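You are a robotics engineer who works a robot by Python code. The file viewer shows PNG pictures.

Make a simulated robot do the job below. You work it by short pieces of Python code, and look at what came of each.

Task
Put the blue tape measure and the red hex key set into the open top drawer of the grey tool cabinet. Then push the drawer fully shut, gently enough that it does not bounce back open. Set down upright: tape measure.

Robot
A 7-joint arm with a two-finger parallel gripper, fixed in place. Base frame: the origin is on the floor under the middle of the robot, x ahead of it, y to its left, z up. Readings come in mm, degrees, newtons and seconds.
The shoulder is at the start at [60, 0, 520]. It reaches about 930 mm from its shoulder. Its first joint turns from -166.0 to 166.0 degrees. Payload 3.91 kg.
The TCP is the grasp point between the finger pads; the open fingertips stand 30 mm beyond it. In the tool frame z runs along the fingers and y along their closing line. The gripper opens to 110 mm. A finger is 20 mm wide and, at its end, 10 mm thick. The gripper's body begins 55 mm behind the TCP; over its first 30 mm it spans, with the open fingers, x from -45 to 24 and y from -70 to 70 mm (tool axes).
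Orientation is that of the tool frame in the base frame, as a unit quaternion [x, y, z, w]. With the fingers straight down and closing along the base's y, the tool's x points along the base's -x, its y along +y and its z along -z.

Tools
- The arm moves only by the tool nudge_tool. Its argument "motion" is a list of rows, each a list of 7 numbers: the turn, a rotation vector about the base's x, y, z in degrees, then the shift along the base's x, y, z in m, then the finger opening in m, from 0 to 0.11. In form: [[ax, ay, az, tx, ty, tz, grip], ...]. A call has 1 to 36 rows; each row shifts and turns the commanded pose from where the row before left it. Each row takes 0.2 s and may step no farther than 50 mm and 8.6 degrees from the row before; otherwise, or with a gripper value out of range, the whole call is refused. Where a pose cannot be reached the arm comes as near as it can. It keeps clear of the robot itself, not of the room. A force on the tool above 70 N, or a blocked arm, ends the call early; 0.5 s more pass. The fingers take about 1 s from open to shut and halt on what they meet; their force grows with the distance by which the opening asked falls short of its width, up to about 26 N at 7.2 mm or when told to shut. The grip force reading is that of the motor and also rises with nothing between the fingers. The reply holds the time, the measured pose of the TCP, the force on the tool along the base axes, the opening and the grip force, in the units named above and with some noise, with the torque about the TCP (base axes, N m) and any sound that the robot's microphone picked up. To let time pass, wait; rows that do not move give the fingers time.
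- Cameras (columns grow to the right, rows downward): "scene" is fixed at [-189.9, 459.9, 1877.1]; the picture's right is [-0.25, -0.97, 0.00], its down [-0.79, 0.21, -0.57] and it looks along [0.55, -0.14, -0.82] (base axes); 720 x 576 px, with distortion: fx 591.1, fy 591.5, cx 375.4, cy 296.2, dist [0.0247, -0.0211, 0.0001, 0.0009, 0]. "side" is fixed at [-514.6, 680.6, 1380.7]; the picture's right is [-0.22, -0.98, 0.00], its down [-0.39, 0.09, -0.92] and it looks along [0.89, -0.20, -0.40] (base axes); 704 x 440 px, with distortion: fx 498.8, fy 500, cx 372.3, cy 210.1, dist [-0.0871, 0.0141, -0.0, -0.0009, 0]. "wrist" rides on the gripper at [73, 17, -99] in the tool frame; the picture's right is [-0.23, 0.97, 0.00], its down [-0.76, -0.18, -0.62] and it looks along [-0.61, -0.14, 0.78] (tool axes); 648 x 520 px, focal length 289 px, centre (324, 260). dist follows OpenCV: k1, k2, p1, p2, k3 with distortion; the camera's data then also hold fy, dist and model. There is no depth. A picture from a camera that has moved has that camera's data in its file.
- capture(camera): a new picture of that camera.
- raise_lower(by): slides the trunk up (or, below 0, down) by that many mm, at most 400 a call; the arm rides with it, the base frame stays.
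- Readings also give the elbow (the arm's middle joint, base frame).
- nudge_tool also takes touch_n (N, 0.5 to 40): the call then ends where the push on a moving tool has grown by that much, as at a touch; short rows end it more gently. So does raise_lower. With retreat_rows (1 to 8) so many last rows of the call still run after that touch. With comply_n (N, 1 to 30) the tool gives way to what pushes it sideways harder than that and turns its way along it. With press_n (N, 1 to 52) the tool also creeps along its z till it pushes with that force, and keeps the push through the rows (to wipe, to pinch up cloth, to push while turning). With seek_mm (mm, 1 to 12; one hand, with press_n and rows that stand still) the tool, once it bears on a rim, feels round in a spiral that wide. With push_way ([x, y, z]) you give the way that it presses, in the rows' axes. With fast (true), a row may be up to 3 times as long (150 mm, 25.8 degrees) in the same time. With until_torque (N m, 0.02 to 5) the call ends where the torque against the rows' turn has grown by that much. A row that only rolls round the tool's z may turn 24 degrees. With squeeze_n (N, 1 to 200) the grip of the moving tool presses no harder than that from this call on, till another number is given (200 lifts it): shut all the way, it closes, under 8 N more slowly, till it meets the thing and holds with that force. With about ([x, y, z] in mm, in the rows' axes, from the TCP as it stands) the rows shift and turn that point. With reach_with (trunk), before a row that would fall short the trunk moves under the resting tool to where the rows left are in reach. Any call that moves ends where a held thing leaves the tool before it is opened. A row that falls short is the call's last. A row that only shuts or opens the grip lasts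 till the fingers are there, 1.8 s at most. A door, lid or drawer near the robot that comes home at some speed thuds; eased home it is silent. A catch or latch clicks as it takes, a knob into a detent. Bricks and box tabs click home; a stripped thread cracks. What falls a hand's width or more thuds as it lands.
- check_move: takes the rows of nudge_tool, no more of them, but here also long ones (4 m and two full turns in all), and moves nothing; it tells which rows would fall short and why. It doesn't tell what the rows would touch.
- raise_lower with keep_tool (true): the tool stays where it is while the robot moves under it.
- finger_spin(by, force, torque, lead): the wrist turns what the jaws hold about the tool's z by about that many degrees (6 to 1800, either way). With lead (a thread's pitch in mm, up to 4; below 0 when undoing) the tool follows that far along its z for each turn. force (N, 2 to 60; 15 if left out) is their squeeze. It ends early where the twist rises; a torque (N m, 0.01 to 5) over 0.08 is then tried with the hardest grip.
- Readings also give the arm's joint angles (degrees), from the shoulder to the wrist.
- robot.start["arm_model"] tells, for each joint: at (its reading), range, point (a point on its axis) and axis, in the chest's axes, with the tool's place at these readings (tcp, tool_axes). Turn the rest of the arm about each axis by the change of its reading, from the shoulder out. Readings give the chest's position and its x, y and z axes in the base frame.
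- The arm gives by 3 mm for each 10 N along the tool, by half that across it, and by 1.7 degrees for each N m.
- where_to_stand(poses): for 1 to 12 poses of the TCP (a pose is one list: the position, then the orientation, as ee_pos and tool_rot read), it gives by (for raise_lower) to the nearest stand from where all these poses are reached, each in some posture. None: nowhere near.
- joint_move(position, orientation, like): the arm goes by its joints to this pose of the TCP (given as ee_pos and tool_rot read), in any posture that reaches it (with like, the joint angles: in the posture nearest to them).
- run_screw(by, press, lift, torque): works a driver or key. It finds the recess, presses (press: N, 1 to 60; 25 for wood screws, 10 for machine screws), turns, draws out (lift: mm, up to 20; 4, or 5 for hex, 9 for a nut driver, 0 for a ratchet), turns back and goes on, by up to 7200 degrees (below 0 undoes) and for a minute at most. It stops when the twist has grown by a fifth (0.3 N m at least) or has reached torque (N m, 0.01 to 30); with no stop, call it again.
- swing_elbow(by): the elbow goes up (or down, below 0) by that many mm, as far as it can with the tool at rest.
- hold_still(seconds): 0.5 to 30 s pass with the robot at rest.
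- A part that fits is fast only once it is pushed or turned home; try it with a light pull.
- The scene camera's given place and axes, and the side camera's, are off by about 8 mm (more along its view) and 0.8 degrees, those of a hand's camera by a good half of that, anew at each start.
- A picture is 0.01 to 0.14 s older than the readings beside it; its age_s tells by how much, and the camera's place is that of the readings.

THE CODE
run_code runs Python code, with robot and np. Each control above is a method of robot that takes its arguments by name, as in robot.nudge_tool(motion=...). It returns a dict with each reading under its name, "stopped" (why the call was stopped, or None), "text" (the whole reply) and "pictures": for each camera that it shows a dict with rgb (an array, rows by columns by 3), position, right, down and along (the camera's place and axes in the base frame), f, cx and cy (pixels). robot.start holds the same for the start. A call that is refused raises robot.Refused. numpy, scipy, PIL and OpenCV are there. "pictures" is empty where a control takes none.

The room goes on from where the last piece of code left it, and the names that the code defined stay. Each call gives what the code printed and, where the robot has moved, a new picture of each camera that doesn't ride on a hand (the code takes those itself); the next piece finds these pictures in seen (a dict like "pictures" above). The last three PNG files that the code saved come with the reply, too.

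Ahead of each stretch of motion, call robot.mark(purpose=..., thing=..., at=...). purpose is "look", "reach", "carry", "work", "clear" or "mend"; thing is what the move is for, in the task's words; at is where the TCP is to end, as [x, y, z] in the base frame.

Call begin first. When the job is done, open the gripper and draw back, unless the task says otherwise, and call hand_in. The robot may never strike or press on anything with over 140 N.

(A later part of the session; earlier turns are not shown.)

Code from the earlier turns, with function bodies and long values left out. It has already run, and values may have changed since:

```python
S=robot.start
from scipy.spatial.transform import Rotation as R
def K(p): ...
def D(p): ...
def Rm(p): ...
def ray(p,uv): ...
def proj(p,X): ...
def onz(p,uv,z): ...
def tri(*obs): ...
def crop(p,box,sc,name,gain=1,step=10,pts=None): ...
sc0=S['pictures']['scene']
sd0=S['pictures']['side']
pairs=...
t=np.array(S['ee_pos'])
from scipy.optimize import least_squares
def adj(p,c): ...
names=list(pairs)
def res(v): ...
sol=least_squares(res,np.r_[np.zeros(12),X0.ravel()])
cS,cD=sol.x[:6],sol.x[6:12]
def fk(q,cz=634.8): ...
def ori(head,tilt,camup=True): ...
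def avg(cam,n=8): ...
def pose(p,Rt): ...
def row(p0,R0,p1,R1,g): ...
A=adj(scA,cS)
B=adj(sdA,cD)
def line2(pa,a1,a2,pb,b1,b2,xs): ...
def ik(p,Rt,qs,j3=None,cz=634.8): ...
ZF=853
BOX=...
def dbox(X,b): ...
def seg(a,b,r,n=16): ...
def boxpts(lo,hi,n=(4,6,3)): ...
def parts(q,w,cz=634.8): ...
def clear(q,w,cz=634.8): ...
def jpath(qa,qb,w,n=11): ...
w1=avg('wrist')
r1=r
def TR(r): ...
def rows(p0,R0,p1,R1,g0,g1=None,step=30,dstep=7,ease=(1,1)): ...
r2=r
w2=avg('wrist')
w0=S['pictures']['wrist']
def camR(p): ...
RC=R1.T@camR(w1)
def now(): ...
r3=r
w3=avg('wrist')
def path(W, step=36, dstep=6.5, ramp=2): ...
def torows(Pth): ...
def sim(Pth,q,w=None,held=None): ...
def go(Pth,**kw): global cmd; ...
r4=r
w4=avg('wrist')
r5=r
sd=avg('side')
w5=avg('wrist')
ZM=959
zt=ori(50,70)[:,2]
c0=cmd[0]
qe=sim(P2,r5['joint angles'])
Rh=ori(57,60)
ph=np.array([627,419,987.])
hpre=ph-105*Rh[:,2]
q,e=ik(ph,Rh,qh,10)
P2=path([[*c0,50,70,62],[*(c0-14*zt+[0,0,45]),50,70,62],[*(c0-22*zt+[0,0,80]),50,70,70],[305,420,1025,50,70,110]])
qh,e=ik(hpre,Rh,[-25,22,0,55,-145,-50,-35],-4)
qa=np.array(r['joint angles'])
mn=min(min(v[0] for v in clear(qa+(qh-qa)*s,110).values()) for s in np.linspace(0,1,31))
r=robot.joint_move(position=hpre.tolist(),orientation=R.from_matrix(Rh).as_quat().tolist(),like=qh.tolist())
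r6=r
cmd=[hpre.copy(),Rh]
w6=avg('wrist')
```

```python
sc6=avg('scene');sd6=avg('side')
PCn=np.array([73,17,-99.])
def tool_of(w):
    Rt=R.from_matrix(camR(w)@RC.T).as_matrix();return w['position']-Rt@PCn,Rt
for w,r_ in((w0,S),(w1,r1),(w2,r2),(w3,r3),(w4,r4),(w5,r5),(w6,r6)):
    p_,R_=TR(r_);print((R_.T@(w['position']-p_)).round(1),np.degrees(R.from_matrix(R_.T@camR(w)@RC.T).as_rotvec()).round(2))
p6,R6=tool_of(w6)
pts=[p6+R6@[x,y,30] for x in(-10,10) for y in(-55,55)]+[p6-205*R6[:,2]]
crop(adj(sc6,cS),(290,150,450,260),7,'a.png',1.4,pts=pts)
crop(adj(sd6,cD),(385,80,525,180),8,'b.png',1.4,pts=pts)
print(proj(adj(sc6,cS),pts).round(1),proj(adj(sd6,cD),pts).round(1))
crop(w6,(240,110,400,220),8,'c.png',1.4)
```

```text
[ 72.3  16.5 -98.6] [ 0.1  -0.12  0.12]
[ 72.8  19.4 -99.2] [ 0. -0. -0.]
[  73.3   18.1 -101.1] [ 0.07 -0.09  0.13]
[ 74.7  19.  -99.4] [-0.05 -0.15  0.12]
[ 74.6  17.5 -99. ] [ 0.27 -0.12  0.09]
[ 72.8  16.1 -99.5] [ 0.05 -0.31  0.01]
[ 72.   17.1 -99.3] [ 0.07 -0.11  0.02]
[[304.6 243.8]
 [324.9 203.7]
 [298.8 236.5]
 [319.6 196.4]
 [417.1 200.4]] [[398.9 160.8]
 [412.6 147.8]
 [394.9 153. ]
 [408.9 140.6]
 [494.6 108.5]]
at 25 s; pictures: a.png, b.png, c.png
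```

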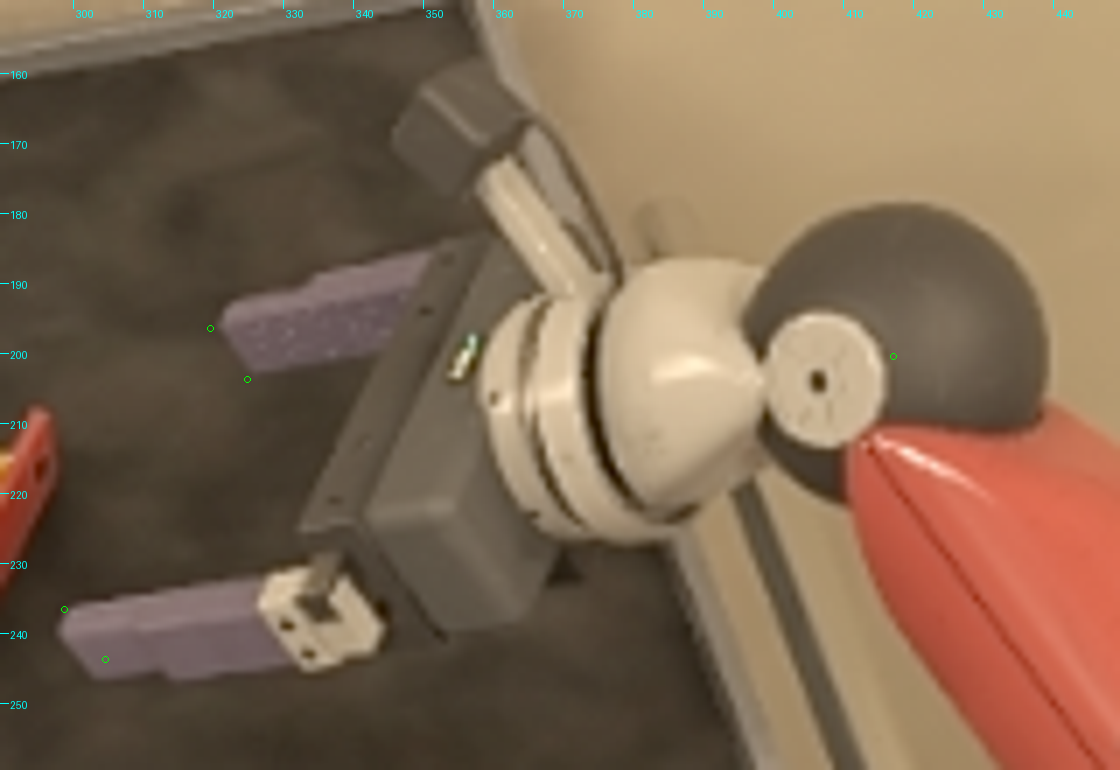

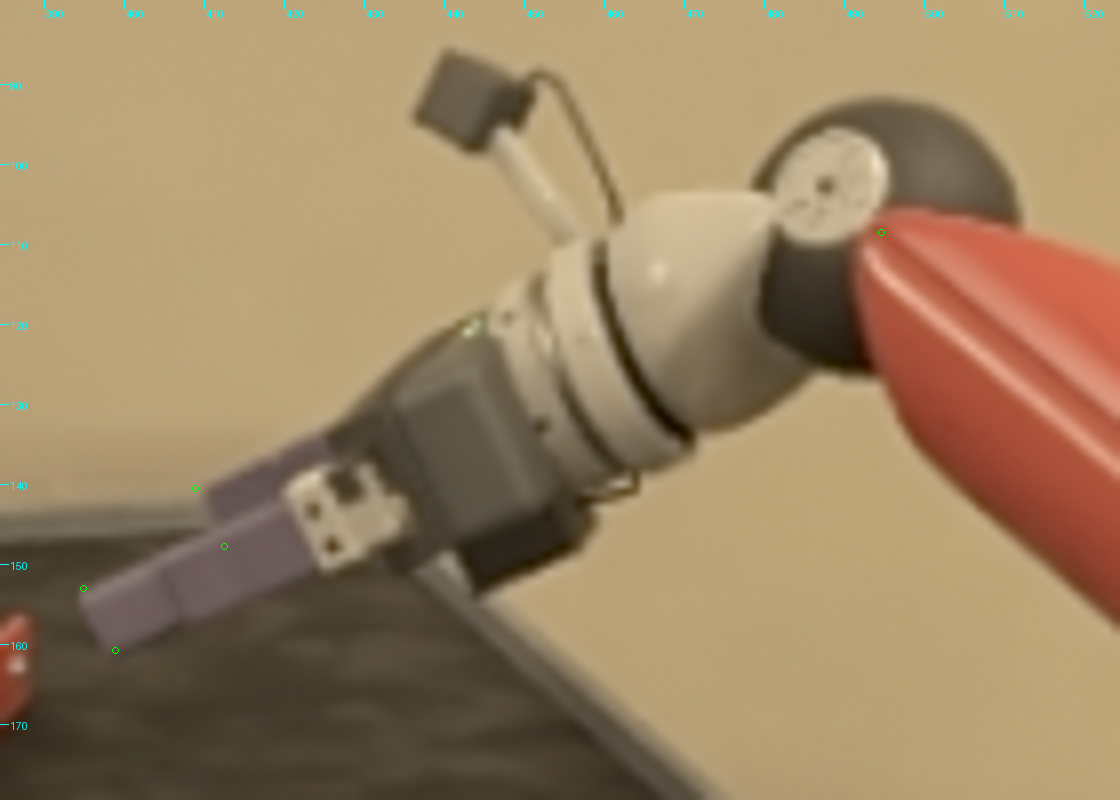

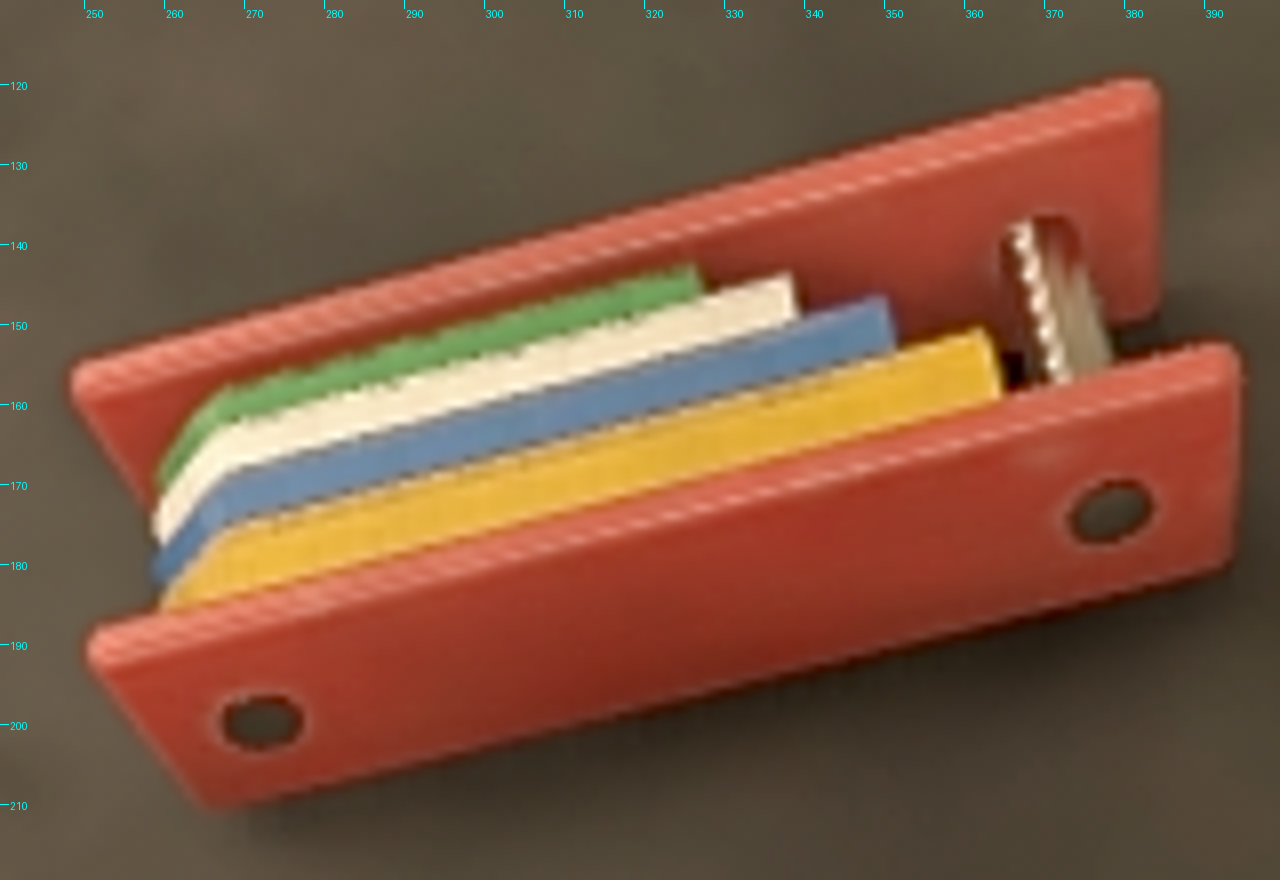

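```python
def adjw(w,c):
    _,Rt=tool_of(w);return adj(w,np.r_[Rt@c[:3],Rt@c[3:]])
# free points: name -> list of (camera, uv)
OBS={k:[('S',a),('D',b)] for k,(a,b) in pairs.items() if not k.startswith('hex')}
OBS['tape button']+=[(w1,(313.7,111.3)),(w2,(311.7,127)),(w3,(305.3,164.7))]
OBS['tape bot near']+=[(w1,(329.8,204.8)),(w2,(336,259))]
OBS['wrench hole']+=[(w4,(94.5,251.5))];OBS['ring']+=[(w4,(154,105))]
OBS['mat BR']=[('S',(355.5,149.7)),(w1,(327.3,109.3)),(w2,(327.2,118.3)),(w3,(323,138.2))]
OBS['rim BR in']=[(w1,(326.3,101.5)),(w2,(326,107.8)),(w3,(322,125.8))]
OBS['open FL top']+=[(w4,(116,24.5))]
init={n:x for n,x in zip(names,sol.x[12:].reshape(-1,3))};init['mat BR']=[838,218,957];init['rim BR in']=[838,218,968]
pw1,Rw1=tool_of(w1)
HX=[(w6,(-1,1,1,-.5),(247.8,156.3)),(w6,(1,1,1,-.5),(384.3,120)),(w6,(-1,-1,1,.5),(249.7,189.2)),(w6,(1,-1,1,.5),(394.3,153.3)),
    (w6,(-1,-1,0,0),(264.8,211.2)),(w6,(1,-1,0,0),(393.7,180.6)),(w6,(1,1,0,-1),(384.6,149.3)),
    ('S',(-1,1,1,-.5),(262,241.3)),('S',(1,1,1,-.5),(281.5,204.5)),('S',(-1,-1,1,.5),(277.3,244.3)),('S',(1,-1,1,.5),(295.3,207.6)),('S',(-1,-1,0,.5),(278.8,253.8)),('S',(-1,1,0,-.5),(264.3,250.7)),
    ('D',(-1,1,1,-.5),(361.3,168)),('D',(1,1,1,-.5),(375.8,154.5)),('D',(1,-1,1,.5),(387.6,156.2)),('D',(-1,-1,0,.5),(374.3,180)),('D',(-1,1,0,-.5),(361.8,178.6))]
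RV=[(w6,-1,(272.1,199.8)),(w6,1,(378.3,173.3)),('S',-1,(281.2,245.5)),('S',1,(295.2,216.7)),('D',-1,(376.8,173.3)),('D',1,(386.5,162.4))]
def hexpt(h,a,b,c,d):
    x,y,z,hd,L,W,H,T,RVv=h;u=np.array([np.cos(np.radians(hd)),np.sin(np.radians(hd)),0]);n=np.array([-u[1],u[0],0])
    return np.array([x,y,z+c*H])+u*a*L/2+n*(b*W/2+d*T)
def fit():
  nm=list(OBS)
  def res(v):
    c1,c2,c3,h,(ft,fx)=v[:6],v[6:12],v[12:18],v[18:27],v[27:29];P=dict(zip(nm,v[29:].reshape(-1,3)))
    cache={}
    def cam(c):
        k=c if isinstance(c,str) else id(c)
        if k not in cache: cache[k]=adj(sc0,c1) if k=='S' else adj(sd0,c2) if k=='D' else adjw(c,c3)
        return cache[k]
    r=[c1[:3]/6,c1[3:]/.5,c2[:3]/6,c2[3:]/.5,c3[:3]/3,c3[3:]/.3,[(ft-30)/1.5,(fx-10)/1,(h[7]-4.5)/1]]
    sg=lambda c:.6 if isinstance(c,str) else 1.
    for n in nm:
        for c,uv in OBS[n]: r.append((proj(cam(c),P[n])[0]-uv)/sg(c))
    for c,abc,uv in HX: r.append((proj(cam(c),hexpt(h,*abc))[0]-uv)/sg(c))
    for c,a,uv in RV: r.append((proj(cam(c),hexpt(h,a*h[8],-1,.5,0))[0]-uv)/sg(c))
    kn=[('S',t+[0,60,-ft+1],(488.6,305)),('D',t+[0,60,-ft+1],(553.3,245.8)),('D',t+[0,-60,-ft+1],(595.2,241)),
        ('S',pw1+Rw1@[fx,-55,ft],(324.4,195)),('S',pw1+Rw1@[fx,55,ft],(382,193.8)),('S',pw1-205*Rw1[:,2],(353.8,263.5)),('D',pw1-205*Rw1[:,2],(450.7,125.3)),
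        ('S',p6+R6@[fx,55,ft],(321,195.7)),('S',p6+R6@[-fx,55,ft],(326,202.8)),('S',p6-205*R6[:,2],(417.5,200.2)),('D',p6-205*R6[:,2],(494.8,108.8)),
        ('D',p6+R6@[fx,55,ft],(409.7,140.3))]
    for c,x,uv in kn: r.append((proj(cam(c),x)[0]-uv)/.8)
    for xy,uv in(((1,-54.9),(213.7,226.5)),((-1,-54.9),(230,255.5)),((1,54.9),(438,179)),((-1,54.9),(437.7,216))): r.append((proj(cam(w6),p6+R6@[xy[0]*fx,xy[1],ft])[0]-uv)/.7)
    r.append(np.array([P['top FR'][2]-P['top FL'][2],P['top BL'][2]-P['top FL'][2],P['rim BR in'][2]-P['top FR'][2],P['mat BR'][2]-h[2],(P['tape bot near'][2]-h[2]-1)/1.5,P['dr front R top outer'][2]-P['dr front L top outer'][2],P['open FL top'][2]-P['open FR top'][2],
      np.dot(P['top FR']-P['top FL'],P['top BL']-P['top FL'])/660]))
    return np.concatenate(r)
  s=least_squares(res,np.r_[cS,cD,np.zeros(6),[632,428,958,-33,100,35,27,4.5,.8],30,10,np.ravel([init[n] for n in nm])],loss='soft_l1')
  sd=np.sqrt(np.diag(np.linalg.inv(s.jac.T@s.jac)))
  print(s.cost,len(s.fun),np.abs(s.fun).max());print(s.x[:18].round(2));print('hex',s.x[18:29].round(1),sd[18:29].round(1))
  for n,x in zip(nm,s.x[29:].reshape(-1,3)):print(n,x.round(1))
  return s
s2=fit()
```

```text
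20.622127677611555 195 2.5298025378065176
[-7.27 -4.18  4.76 -0.45 -0.06 -0.4   0.99 -4.4  -0.41  0.03  0.32  0.64 -0.06 -1.11  3.24 -0.2  -0.28 -0.14]
hex [628.5 428.3 960.3 -31.2 103.5  35.5  27.7   4.5   0.8  28.9   9.7] [0.6 0.7 1.  0.3 0.7 0.9 0.8 0.8 0.  0.9 0.2]
top FR [389.  212.8 968.2]
top FL [391.6 885.  968. ]
top BL [847.6 883.  967.9]
dr front R top outer [ 91.8 234.8 931.3]
dr front L top outer [ 90.9 860.1 931.6]
handle R top outer [ 57.  259.5 929.6]
open FL top [387.6 862.7 933.1]
open FR top [388.2 233.3 933. ]
ring [357.8 823.5 858.9]
wrench hole [213.3 651.9 861.6]
wrench worm [223.6 499.2 869. ]
bar end [438.7 159.8 884.9]
tape bot near [687.2 265.5 962.1]
tape button [ 740.6  249.8 1022.3]
mat BR [837.3 219.6 960.4]
rim BR in [841.4 218.1 968.2]
at 25 s; pictures: none, as the robot has not moved
```

```python
cS,cD,cW,hx=s2.x[:6],s2.x[6:12],s2.x[12:18],s2.x[18:27]
hh=58.8;Rh2=ori(hh,60);ph=np.array([622.8,418.9,988.])
robot.mark(purpose='reach',thing='red hex key set',at=ph.tolist())
P3=path([[*cmd[0],57,60,110],[*(ph-43*Rh2[:,2]),hh,60,110]],step=18)
r=go(P3);r7=r
w7=avg('wrist',12);p7,R7=tool_of(w7);print(p7,cmd[0],np.degrees(R.from_matrix(R7@cmd[1].T).as_rotvec()))
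hp=[hexpt(hx,*abc) for c,abc,uv in HX[:7]]
print(proj(adjw(w7,cW),hp).round(1))
crop(adjw(w7,cW),(195,120,455,280),5,'a.png',1.4,pts=hp)
```

```text
time_s: 26.1
ee_pos: [602.9, 388.3, 1010.0]
tool_rot: [0.757, 0.424, 0.434, -0.244]
force: [0.0, 1.1, -1.0]
torque: [-0.04, 0.03, 0.01]
width: 109.6
gripper_force: 0.0
joint angles: [-30.3, 25.7, -5.5, 43.2, -145.2, -59.8, -35.1]
elbow: [230.5, 94.9, 955.3]
joints allow a turn about the tool's z of: [210.0, -140.0]
trunk travel left (down, up): [-190.0, 0.0]
chest position: [1.1, 2.8, 634.0]
chest axes: [[1.0, 0.0, -0.0023], [0.0, 1.0, -0.0027], [0.0023, 0.0027, 1.0]]
[ 602.65512343  387.08843728 1009.70179312] [ 603.50914435  387.04701131 1009.5       ] [-0.24095796  0.34782652 -0.31174122]
[[234.8 186.5]
 [411.6 144.9]
 [235.4 232.7]
 [425.9 192.4]
 [256.  254.4]
 [420.7 221.7]
 [408.6 178.8]]
at 26 s; pictures: scene, side, a.png
```

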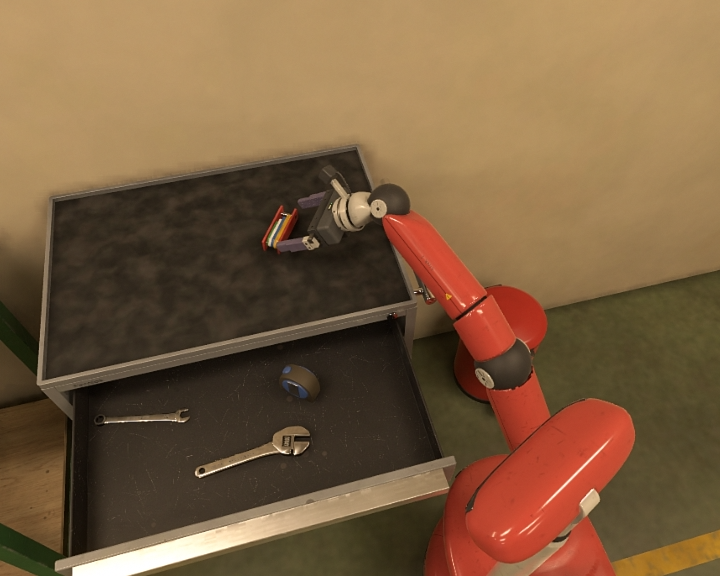

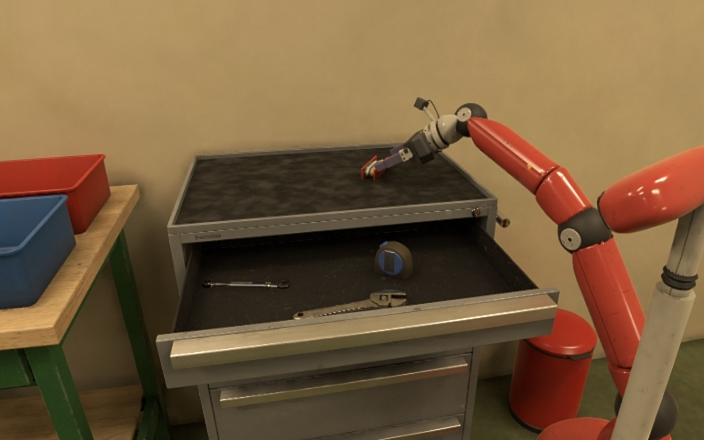

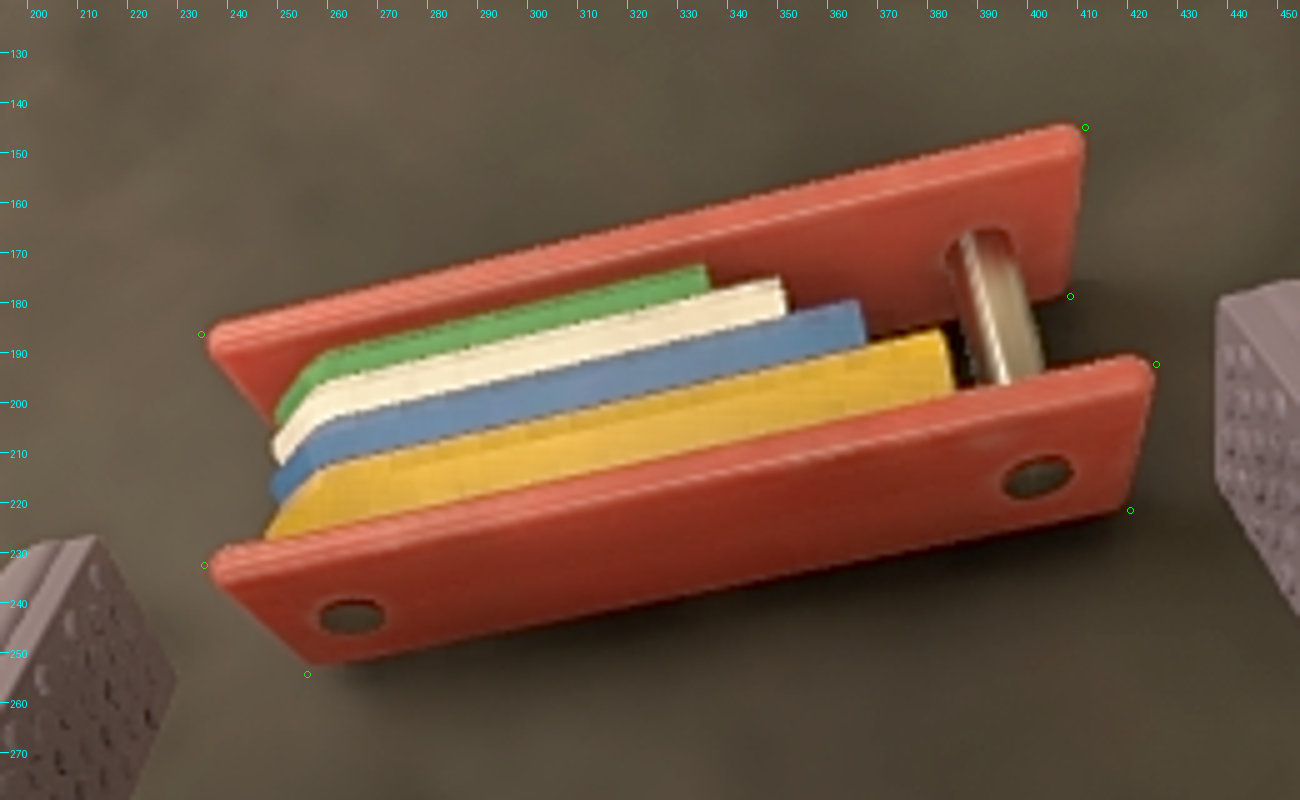

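```python
HX+=[(w7,(-1,1,1,-.5),(235.2,186.3)),(w7,(1,1,1,-.5),(411.6,145.3)),(w7,(-1,-1,1,.5),(235.7,231.5)),(w7,(1,-1,1,.5),(425.7,191.8)),(w7,(-1,-1,0,0),(256.3,253)),(w7,(1,-1,0,0),(419.7,221)),(w7,(1,1,0,-1),(407.9,178.7))]
RV+=[(w7,-1,(265,243)),(w7,1,(402,215))]
s2=fit();cS,cD,cW,hx=s2.x[:6],s2.x[6:12],s2.x[12:18],s2.x[18:27]
for a in(-1,1):
    for b in(-1,1): print(a,b,(R7.T@(hexpt(hx,a,b,.7,0)-p7)).round(1))
```

```text
23.020608598338804 213 2.516679889930913
[-7.39 -4.24  5.01 -0.45 -0.06 -0.39  0.67 -4.4  -0.32  0.02  0.32  0.65 -0.02 -1.15  3.04 -0.2  -0.28 -0.16]
hex [628.6 428.4 960.1 -31.2 103.4  35.5  27.7   4.7   0.8  28.8   9.7] [0.5 0.7 0.9 0.3 0.6 0.8 0.6 0.7 0.  0.9 0.2]
top FR [389.  212.8 968.1]
top FL [391.5 885.2 967.9]
top BL [847.5 883.3 967.8]
dr front R top outer [ 91.7 234.7 931.2]
dr front L top outer [ 90.7 860.2 931.5]
handle R top outer [ 56.9 259.4 929.6]
open FL top [387.5 862.8 933. ]
open FR top [388.2 233.2 932.9]
ring [357.7 823.7 858.8]
wrench hole [213.1 652.  861.5]
wrench worm [223.5 499.2 868.9]
bar end [438.7 159.7 884.8]
tape bot near [687.2 265.5 962. ]
tape button [ 740.6  249.9 1022.2]
mat BR [837.4 219.6 960.3]
rim BR in [841.5 218.1 968.1]
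-1 -1 [-10.6 -51.   41.8]
-1 1 [  7.4 -51.2  72.5]
1 -1 [-10.1  52.4  42.2]
1 1 [ 7.9 52.2 72.8]
at 26 s; pictures: none, as the robot has not moved
```

```python
ph=np.array([622.8,418.9,987.3])+.4*Rh2[:,1]
P4=path([[*cmd[0],hh,60,110],[*ph,hh,60,110]],step=9)
print(robot.check_move(motion=torows(P4))['text'])
q,e=ik(ph,Rh2,r7['joint angles']);print(clear(q,110))
r=go(P4,touch_n=4)
w8=avg('wrist');crop(adjw(w8,cW),(180,140,490,350),4,'a.png',1.4,pts=hp)
assert r['stopped'] is None
r=robot.nudge_tool(motion=[[0,0,0,0,0,0,.088]]);print(r['text']);r8=r
w9=avg('wrist');crop(adjw(w9,cW),(180,140,490,350),4,'b.png',1.4,pts=hp)
```

```text
every row is in reach
{'upper': (77, 'wallR'), 'elb': (36, 'rimF'), 'fore': (22, 'rimF'), 'wr': (24, 'hex'), 'body': (11, 'hex'), 'cam': (97, 'hex'), 'fing': (-10, 'hex')}
time_s: 28.3
ee_pos: [623.6, 418.4, 987.6]
tool_rot: [0.757, 0.423, 0.434, -0.243]
force: [0.4, -0.2, -0.8]
torque: [0.02, -0.01, 0.03]
width: 109.6
gripper_force: 0.1
joint angles: [-31.9, 31.8, -6.1, 37.2, -145.7, -59.0, -33.5]
elbow: [254.5, 118.4, 931.8]
joints allow a turn about the tool's z of: [210.0, -140.0]
trunk travel left (down, up): [-190.0, 0.0]
chest position: [1.2, 3.0, 634.0]
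chest axes: [[1.0, 0.0, -0.0025], [0.0, 1.0, -0.0029], [0.0025, 0.0029, 1.0]]
time_s: 28.9
ee_pos: [623.4, 418.8, 988.0]
tool_rot: [0.755, 0.427, 0.432, -0.247]
force: [0.2, 0.6, 1.8]
mean force: [-0.2, -0.02, 0.43]
torque: [-0.03, 0.02, 0.04]
width: 104.7
gripper_force: 26.2
joint angles: [-31.6, 32.2, -5.8, 36.4, -145.4, -59.7, -33.8]
elbow: [257.6, 117.7, 931.2]
joints allow a turn about the tool's z of: [210.0, -140.0]
trunk travel left (down, up): [-190.0, 0.0]
chest position: [1.0, 2.9, 634.1]
chest axes: [[1.0, 0.0, -0.0022], [0.0, 1.0, -0.0028], [0.0022, 0.0028, 1.0]]
at 29 s; pictures: scene, side, a.png, b.png
```

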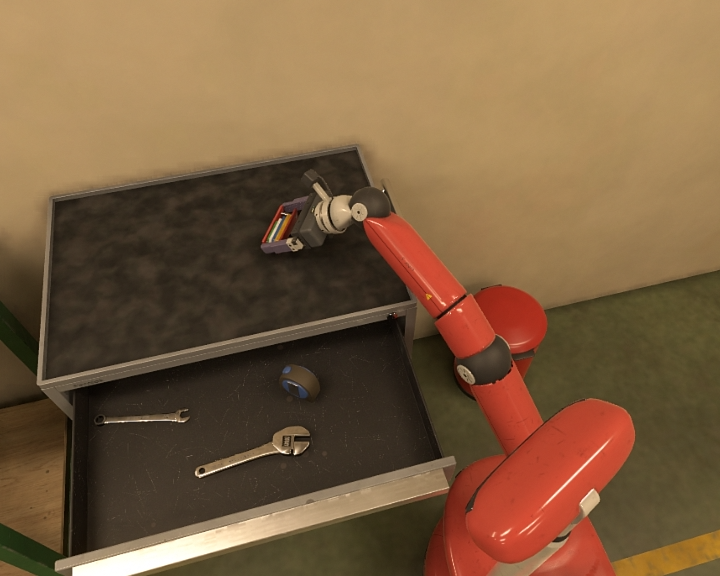

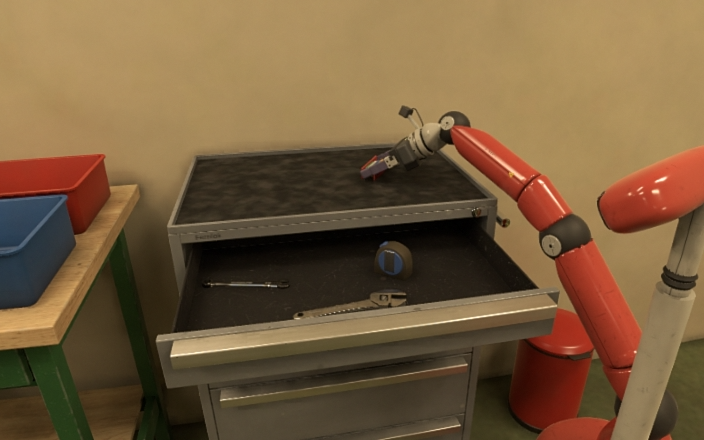

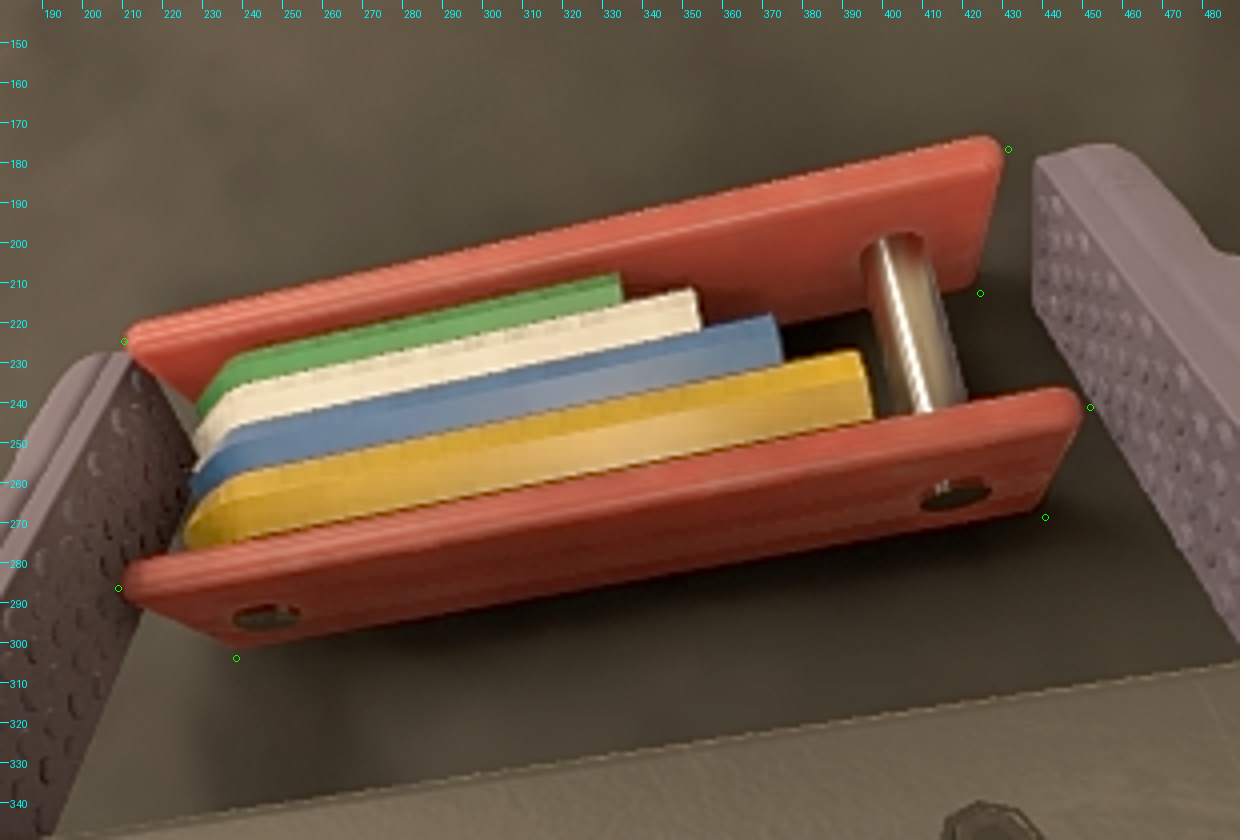

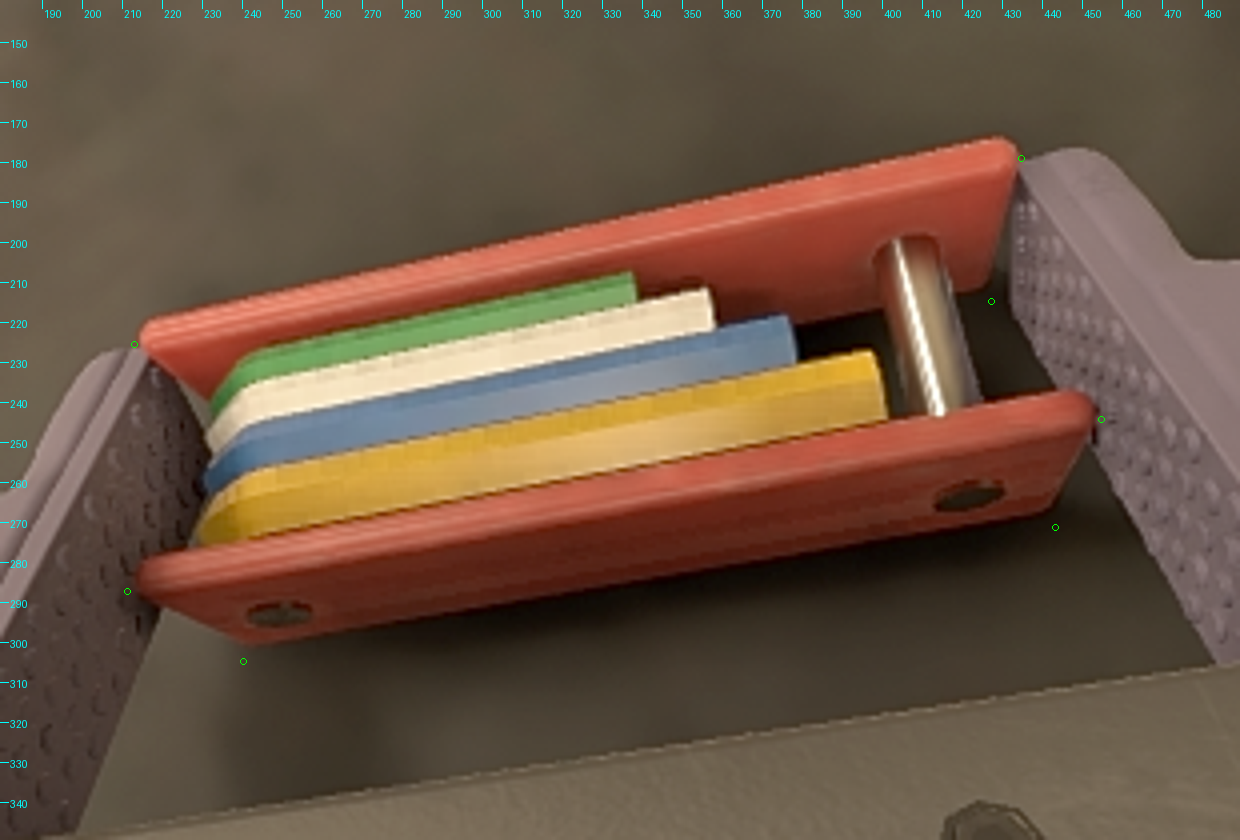

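```python
A=adj(sc6,cS);B=adj(sd6,cD)
print('wall top',line2(A,(396,321),(442,456),B,(476,222),(538,287.5),[120,380]))
for uv in((310,430),(310,448),(295,426),(295,456)): print(uv,onz(A,uv,864).round())
print('front inner',onz(A,(453.5,455.5),931.2))
BOX.pop('hex',None)
BOX['wallR']=([110,246,845],[392,253,915]);BOX['front']=([91,235,835],[108,861,932]);BOX['handle']=([56,259,905],[91,836,930])
BOX['wrench']=([192,454,ZF],[254,665,870]);BOX['tape']=([285,413,ZF],[362,496,924])
BOX['rimF']=([388,212,933],[401,884,969])
hexH=(np.array([hexpt(hx,a,b,c,0) for a in(-1,-.5,0,.5,1) for b in(-1,1) for c in(0,1)])-ph)@Rh2
fl=BOX.pop('floor');out=[]
for h in(70,77,84,90):
  for x in(195,205,215,225):
    for y in(395,405,412):
        p=np.array([x,y,880.]);Rt=ori(h,60);q,e=ik(p,Rt,[-58,-17,0,117,-132,-32,-57],0);c=clear(q,110)
        c['held']=min((round(float(dbox(hexH@Rt.T+p,b).min())),n) for n,b in BOX.items())
        out.append((min(v[0] for v in c.values()),h,x,y,q.round().tolist(),c['wr'],c['body'],c['fing'],c['held']))
for o in sorted(out,reverse=True)[:8]:print(o)
BOX['floor']=fl
```

```text
wall top [array([120. , 249.6, 914.9]), array([380. , 248.5, 910.5])]
(310, 430) [236. 455. 864.]
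(310, 448) [203. 461. 864.]
(295, 426) [250. 480. 864.]
(295, 456) [195. 490. 864.]
front inner [103.22786559 234.43489575 931.2       ]
(12, 84, 195, 412, [-64.0, -19.0, 0.0, 118.0, -140.0, -28.0, -47.0], (12, 'wallR'), (14, 'front'), (12, 'front'), (13, 'wrench'))
(11, 90, 195, 412, [-60.0, -18.0, -0.0, 117.0, -130.0, -35.0, -60.0], (11, 'wallR'), (25, 'front'), (12, 'wrench'), (13, 'wrench'))
(10, 90, 205, 412, [-58.0, -17.0, -0.0, 117.0, -129.0, -36.0, -63.0], (11, 'wallR'), (35, 'front'), (10, 'tape'), (13, 'wrench'))
(8, 90, 205, 405, [-57.0, -18.0, 0.0, 117.0, -128.0, -37.0, -63.0], (8, 'wallR'), (35, 'front'), (10, 'tape'), (20, 'wrench'))
(8, 90, 195, 405, [-59.0, -18.0, 0.0, 118.0, -130.0, -35.0, -61.0], (8, 'wallR'), (25, 'front'), (17, 'front'), (20, 'wrench'))
(8, 84, 195, 405, [-63.0, -20.0, 0.0, 119.0, -139.0, -29.0, -48.0], (8, 'wallR'), (14, 'front'), (12, 'front'), (20, 'wrench'))
(7, 84, 205, 412, [-62.0, -18.0, -0.0, 118.0, -138.0, -29.0, -50.0], (12, 'wallR'), (24, 'front'), (7, 'tape'), (13, 'wrench'))
(7, 84, 205, 405, [-61.0, -19.0, 0.0, 118.0, -137.0, -30.0, -51.0], (8, 'wallR'), (24, 'front'), (7, 'tape'), (20, 'wrench'))
at 29 s; pictures: none, as the robot has not moved
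```

```python
c0=cmd[0];G=88
P5=path([[*c0,hh,60,G],[c0[0]-4,c0[1]-5,c0[2]+16,hh,60,G],[560,385,1032,62,60,G],[380,390,1040,75,60,G],[210,408,1030,86,60,G],[200,411,970,87,60,G],[200,411,902,87,60,G]],ramp=3,step=34)
sim(P5,r8['joint angles'],105,hexH)
print(robot.check_move(motion=torows(P5))['text'])
```

```text
[620. 416. 994.  59.  60.  88.] [ -32.   32.   -6.   36. -146.  -60.  -33.] 0.0 [('held', (8, 'top')), ('fing', (12, 'top')), ('body', (24, 'top'))]
[ 610.  410. 1005.   59.   60.   88.] [ -32.   31.   -6.   36. -146.  -61.  -33.] 0.0 [('held', (19, 'top')), ('fing', (23, 'top')), ('body', (35, 'top'))]
[ 591.  400. 1017.   60.   60.   88.] [ -31.   27.   -5.   41. -145.  -61.  -35.] 0.0 [('held', (31, 'top')), ('fing', (34, 'top')), ('body', (46, 'top'))]
[ 562.  391. 1026.   62.   60.   88.] [ -32.   21.   -5.   48. -144.  -60.  -37.] 0.0 [('held', (40, 'top')), ('fing', (44, 'top')), ('body', (56, 'top'))]
[ 530.  388. 1031.   64.   60.   88.] [ -33.   16.   -4.   55. -144.  -60.  -39.] 0.0 [('held', (45, 'top')), ('fing', (49, 'top')), ('body', (61, 'top'))]
[ 498.  387. 1034.   67.   60.   88.] [ -33.   12.   -3.   60. -143.  -59.  -40.] 0.0 [('held', (48, 'top')), ('fing', (52, 'top')), ('body', (55, 'rimF'))]
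[ 465.  388. 1036.   69.   60.   88.] [ -34.    8.   -2.   65. -143.  -59.  -41.] 0.0 [('held', (42, 'rimF')), ('fing', (44, 'rimF')), ('body', (56, 'rimF'))]
[ 433.  389. 1037.   71.   60.   88.] [ -36.    4.   -1.   70. -143.  -58.  -42.] 0.0 [('held', (41, 'rimF')), ('fing', (45, 'rimF')), ('body', (57, 'rimF'))]
[ 401.  390. 1038.   73.   60.   88.] [ -37.    1.    0.   73. -143.  -58.  -42.] 0.0 [('held', (42, 'rimF')), ('fing', (55, 'rimF')), ('body', (57, 'rimF'))]
[ 369.  392. 1038.   76.   60.   88.] [ -38.   -2.    2.   77. -143.  -57.  -42.] 0.0 [('held', (41, 'rimF')), ('fing', (51, 'rimF')), ('body', (57, 'rimF'))]
[ 336.  395. 1037.   78.   60.   88.] [ -39.   -5.    3.   80. -143.  -57.  -42.] 0.0 [('held', (41, 'rimF')), ('fing', (44, 'rimF')), ('body', (57, 'rimF'))]
[ 304.  398. 1036.   80.   60.   88.] [ -40.   -8.    5.   83. -143.  -56.  -41.] 0.0 [('fing', (45, 'rimF')), ('held', (48, 'rimF')), ('body', (65, 'rimF'))]
[ 272.  401. 1033.   82.   60.   88.] [ -41.  -11.    7.   86. -143.  -55.  -40.] 0.0 [('fing', (61, 'rimF')), ('held', (71, 'rimF')), ('body', (83, 'rimF'))]
[ 240.  405. 1027.   84.   60.   88.] [ -43.  -13.    9.   89. -143.  -54.  -40.] 0.0 [('held', (76, 'tape')), ('fing', (80, 'tape')), ('body', (104, 'rimF'))]
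[ 212.  408. 1013.   86.   60.   88.] [ -44.  -15.   10.   93. -142.  -52.  -40.] 0.0 [('fing', (65, 'tape')), ('held', (65, 'tape')), ('body', (79, 'front'))]
[203. 410. 983.  87.  60.  88.] [ -45.  -17.   10.   99. -140.  -48.  -44.] 0.0 [('fing', (38, 'tape')), ('held', (43, 'tape')), ('body', (49, 'front'))]
[201. 411. 951.  87.  60.  88.] [ -47.  -18.   10.  106. -137.  -43.  -48.] 0.0 [('fing', (16, 'tape')), ('body', (28, 'front')), ('held', (31, 'tape'))]
[200. 411. 926.  87.  60.  88.] [ -48.  -18.    9.  110. -134.  -40.  -52.] 0.0 [('fing', (16, 'tape')), ('body', (25, 'front')), ('held', (32, 'tape'))]
[200. 411. 910.  87.  60.  88.] [ -49.  -18.    8.  113. -133.  -38.  -54.] 0.0 [('fing', (16, 'tape')), ('held', (19, 'wrench')), ('body', (24, 'front'))]
[200. 411. 902.  87.  60.  88.] [ -50.  -18.    8.  114. -132.  -37.  -56.] 0.0 [('held', (15, 'wrench')), ('fing', (16, 'tape')), ('body', (24, 'front'))]
every row is in reach
at 29 s; pictures: scene, side
```

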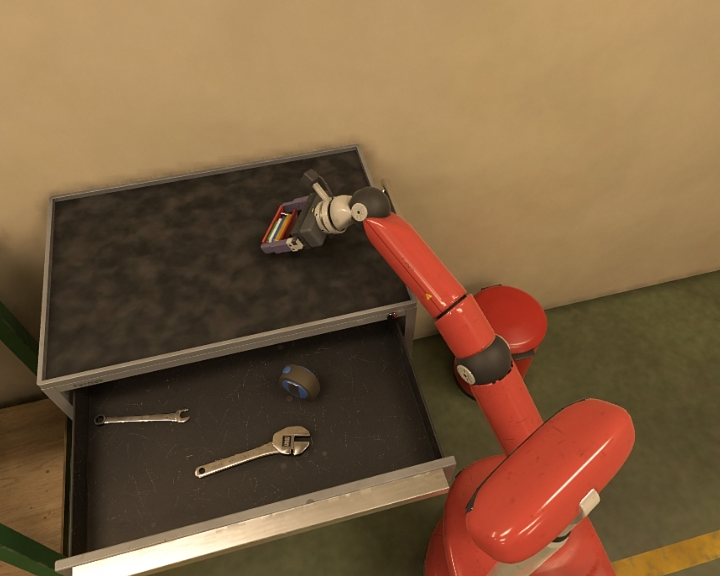

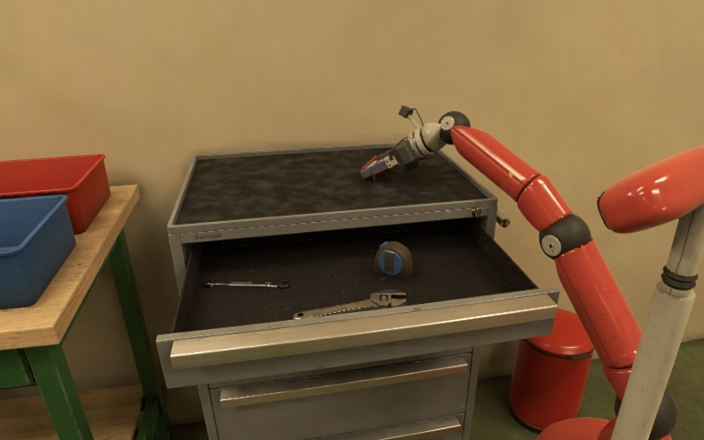

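```python
robot.mark(purpose='carry',thing='red hex key set',at=[200,411,880])
r=go(P5);r10=r
print(clear(np.array(r['joint angles']),105))
w10=avg('wrist');crop(adjw(w10,cW),(0,0,648,420),2,'a.png',1.5,step=20,pts=[[236,455,864],[203,461,864],[223.5,499.2,868.9],[213.1,652,861.5],[104,500,931],[91,500,931],[56.5,500,929.6],[56.5,600,929.6]])
crop(w10,(180,140,490,350),4,'b.png',1.4)
sd=avg('side');crop(sd,(370,170,610,330),5,'c.png',1.7)
```

```text
time_s: 34.0
ee_pos: [198.9, 411.7, 901.4]
tool_rot: [0.63, 0.596, 0.362, -0.342]
force: [0.9, -0.6, -2.3]
torque: [-0.01, 0.01, 0.02]
width: 104.8
gripper_force: 25.4
joint angles: [-53.5, -18.3, 5.4, 113.9, -134.2, -36.2, -53.2]
elbow: [8.9, -63.4, 1002.2]
joints allow a turn about the tool's z of: [240.0, -140.0]
trunk travel left (down, up): [-190.0, 0.0]
chest position: [0.1, 0.6, 635.1]
chest axes: [[1.0, 0.0, 0.0], [0.0, 1.0, -0.002], [0.0, 0.002, 1.0]]
{'upper': (219, 'front'), 'elb': (179, 'front'), 'fore': (53, 'wallR'), 'wr': (31, 'wallR'), 'body': (23, 'front'), 'cam': (111, 'tape'), 'fing': (17, 'tape')}
at 34 s; pictures: scene, side, a.png, b.png, c.png
```

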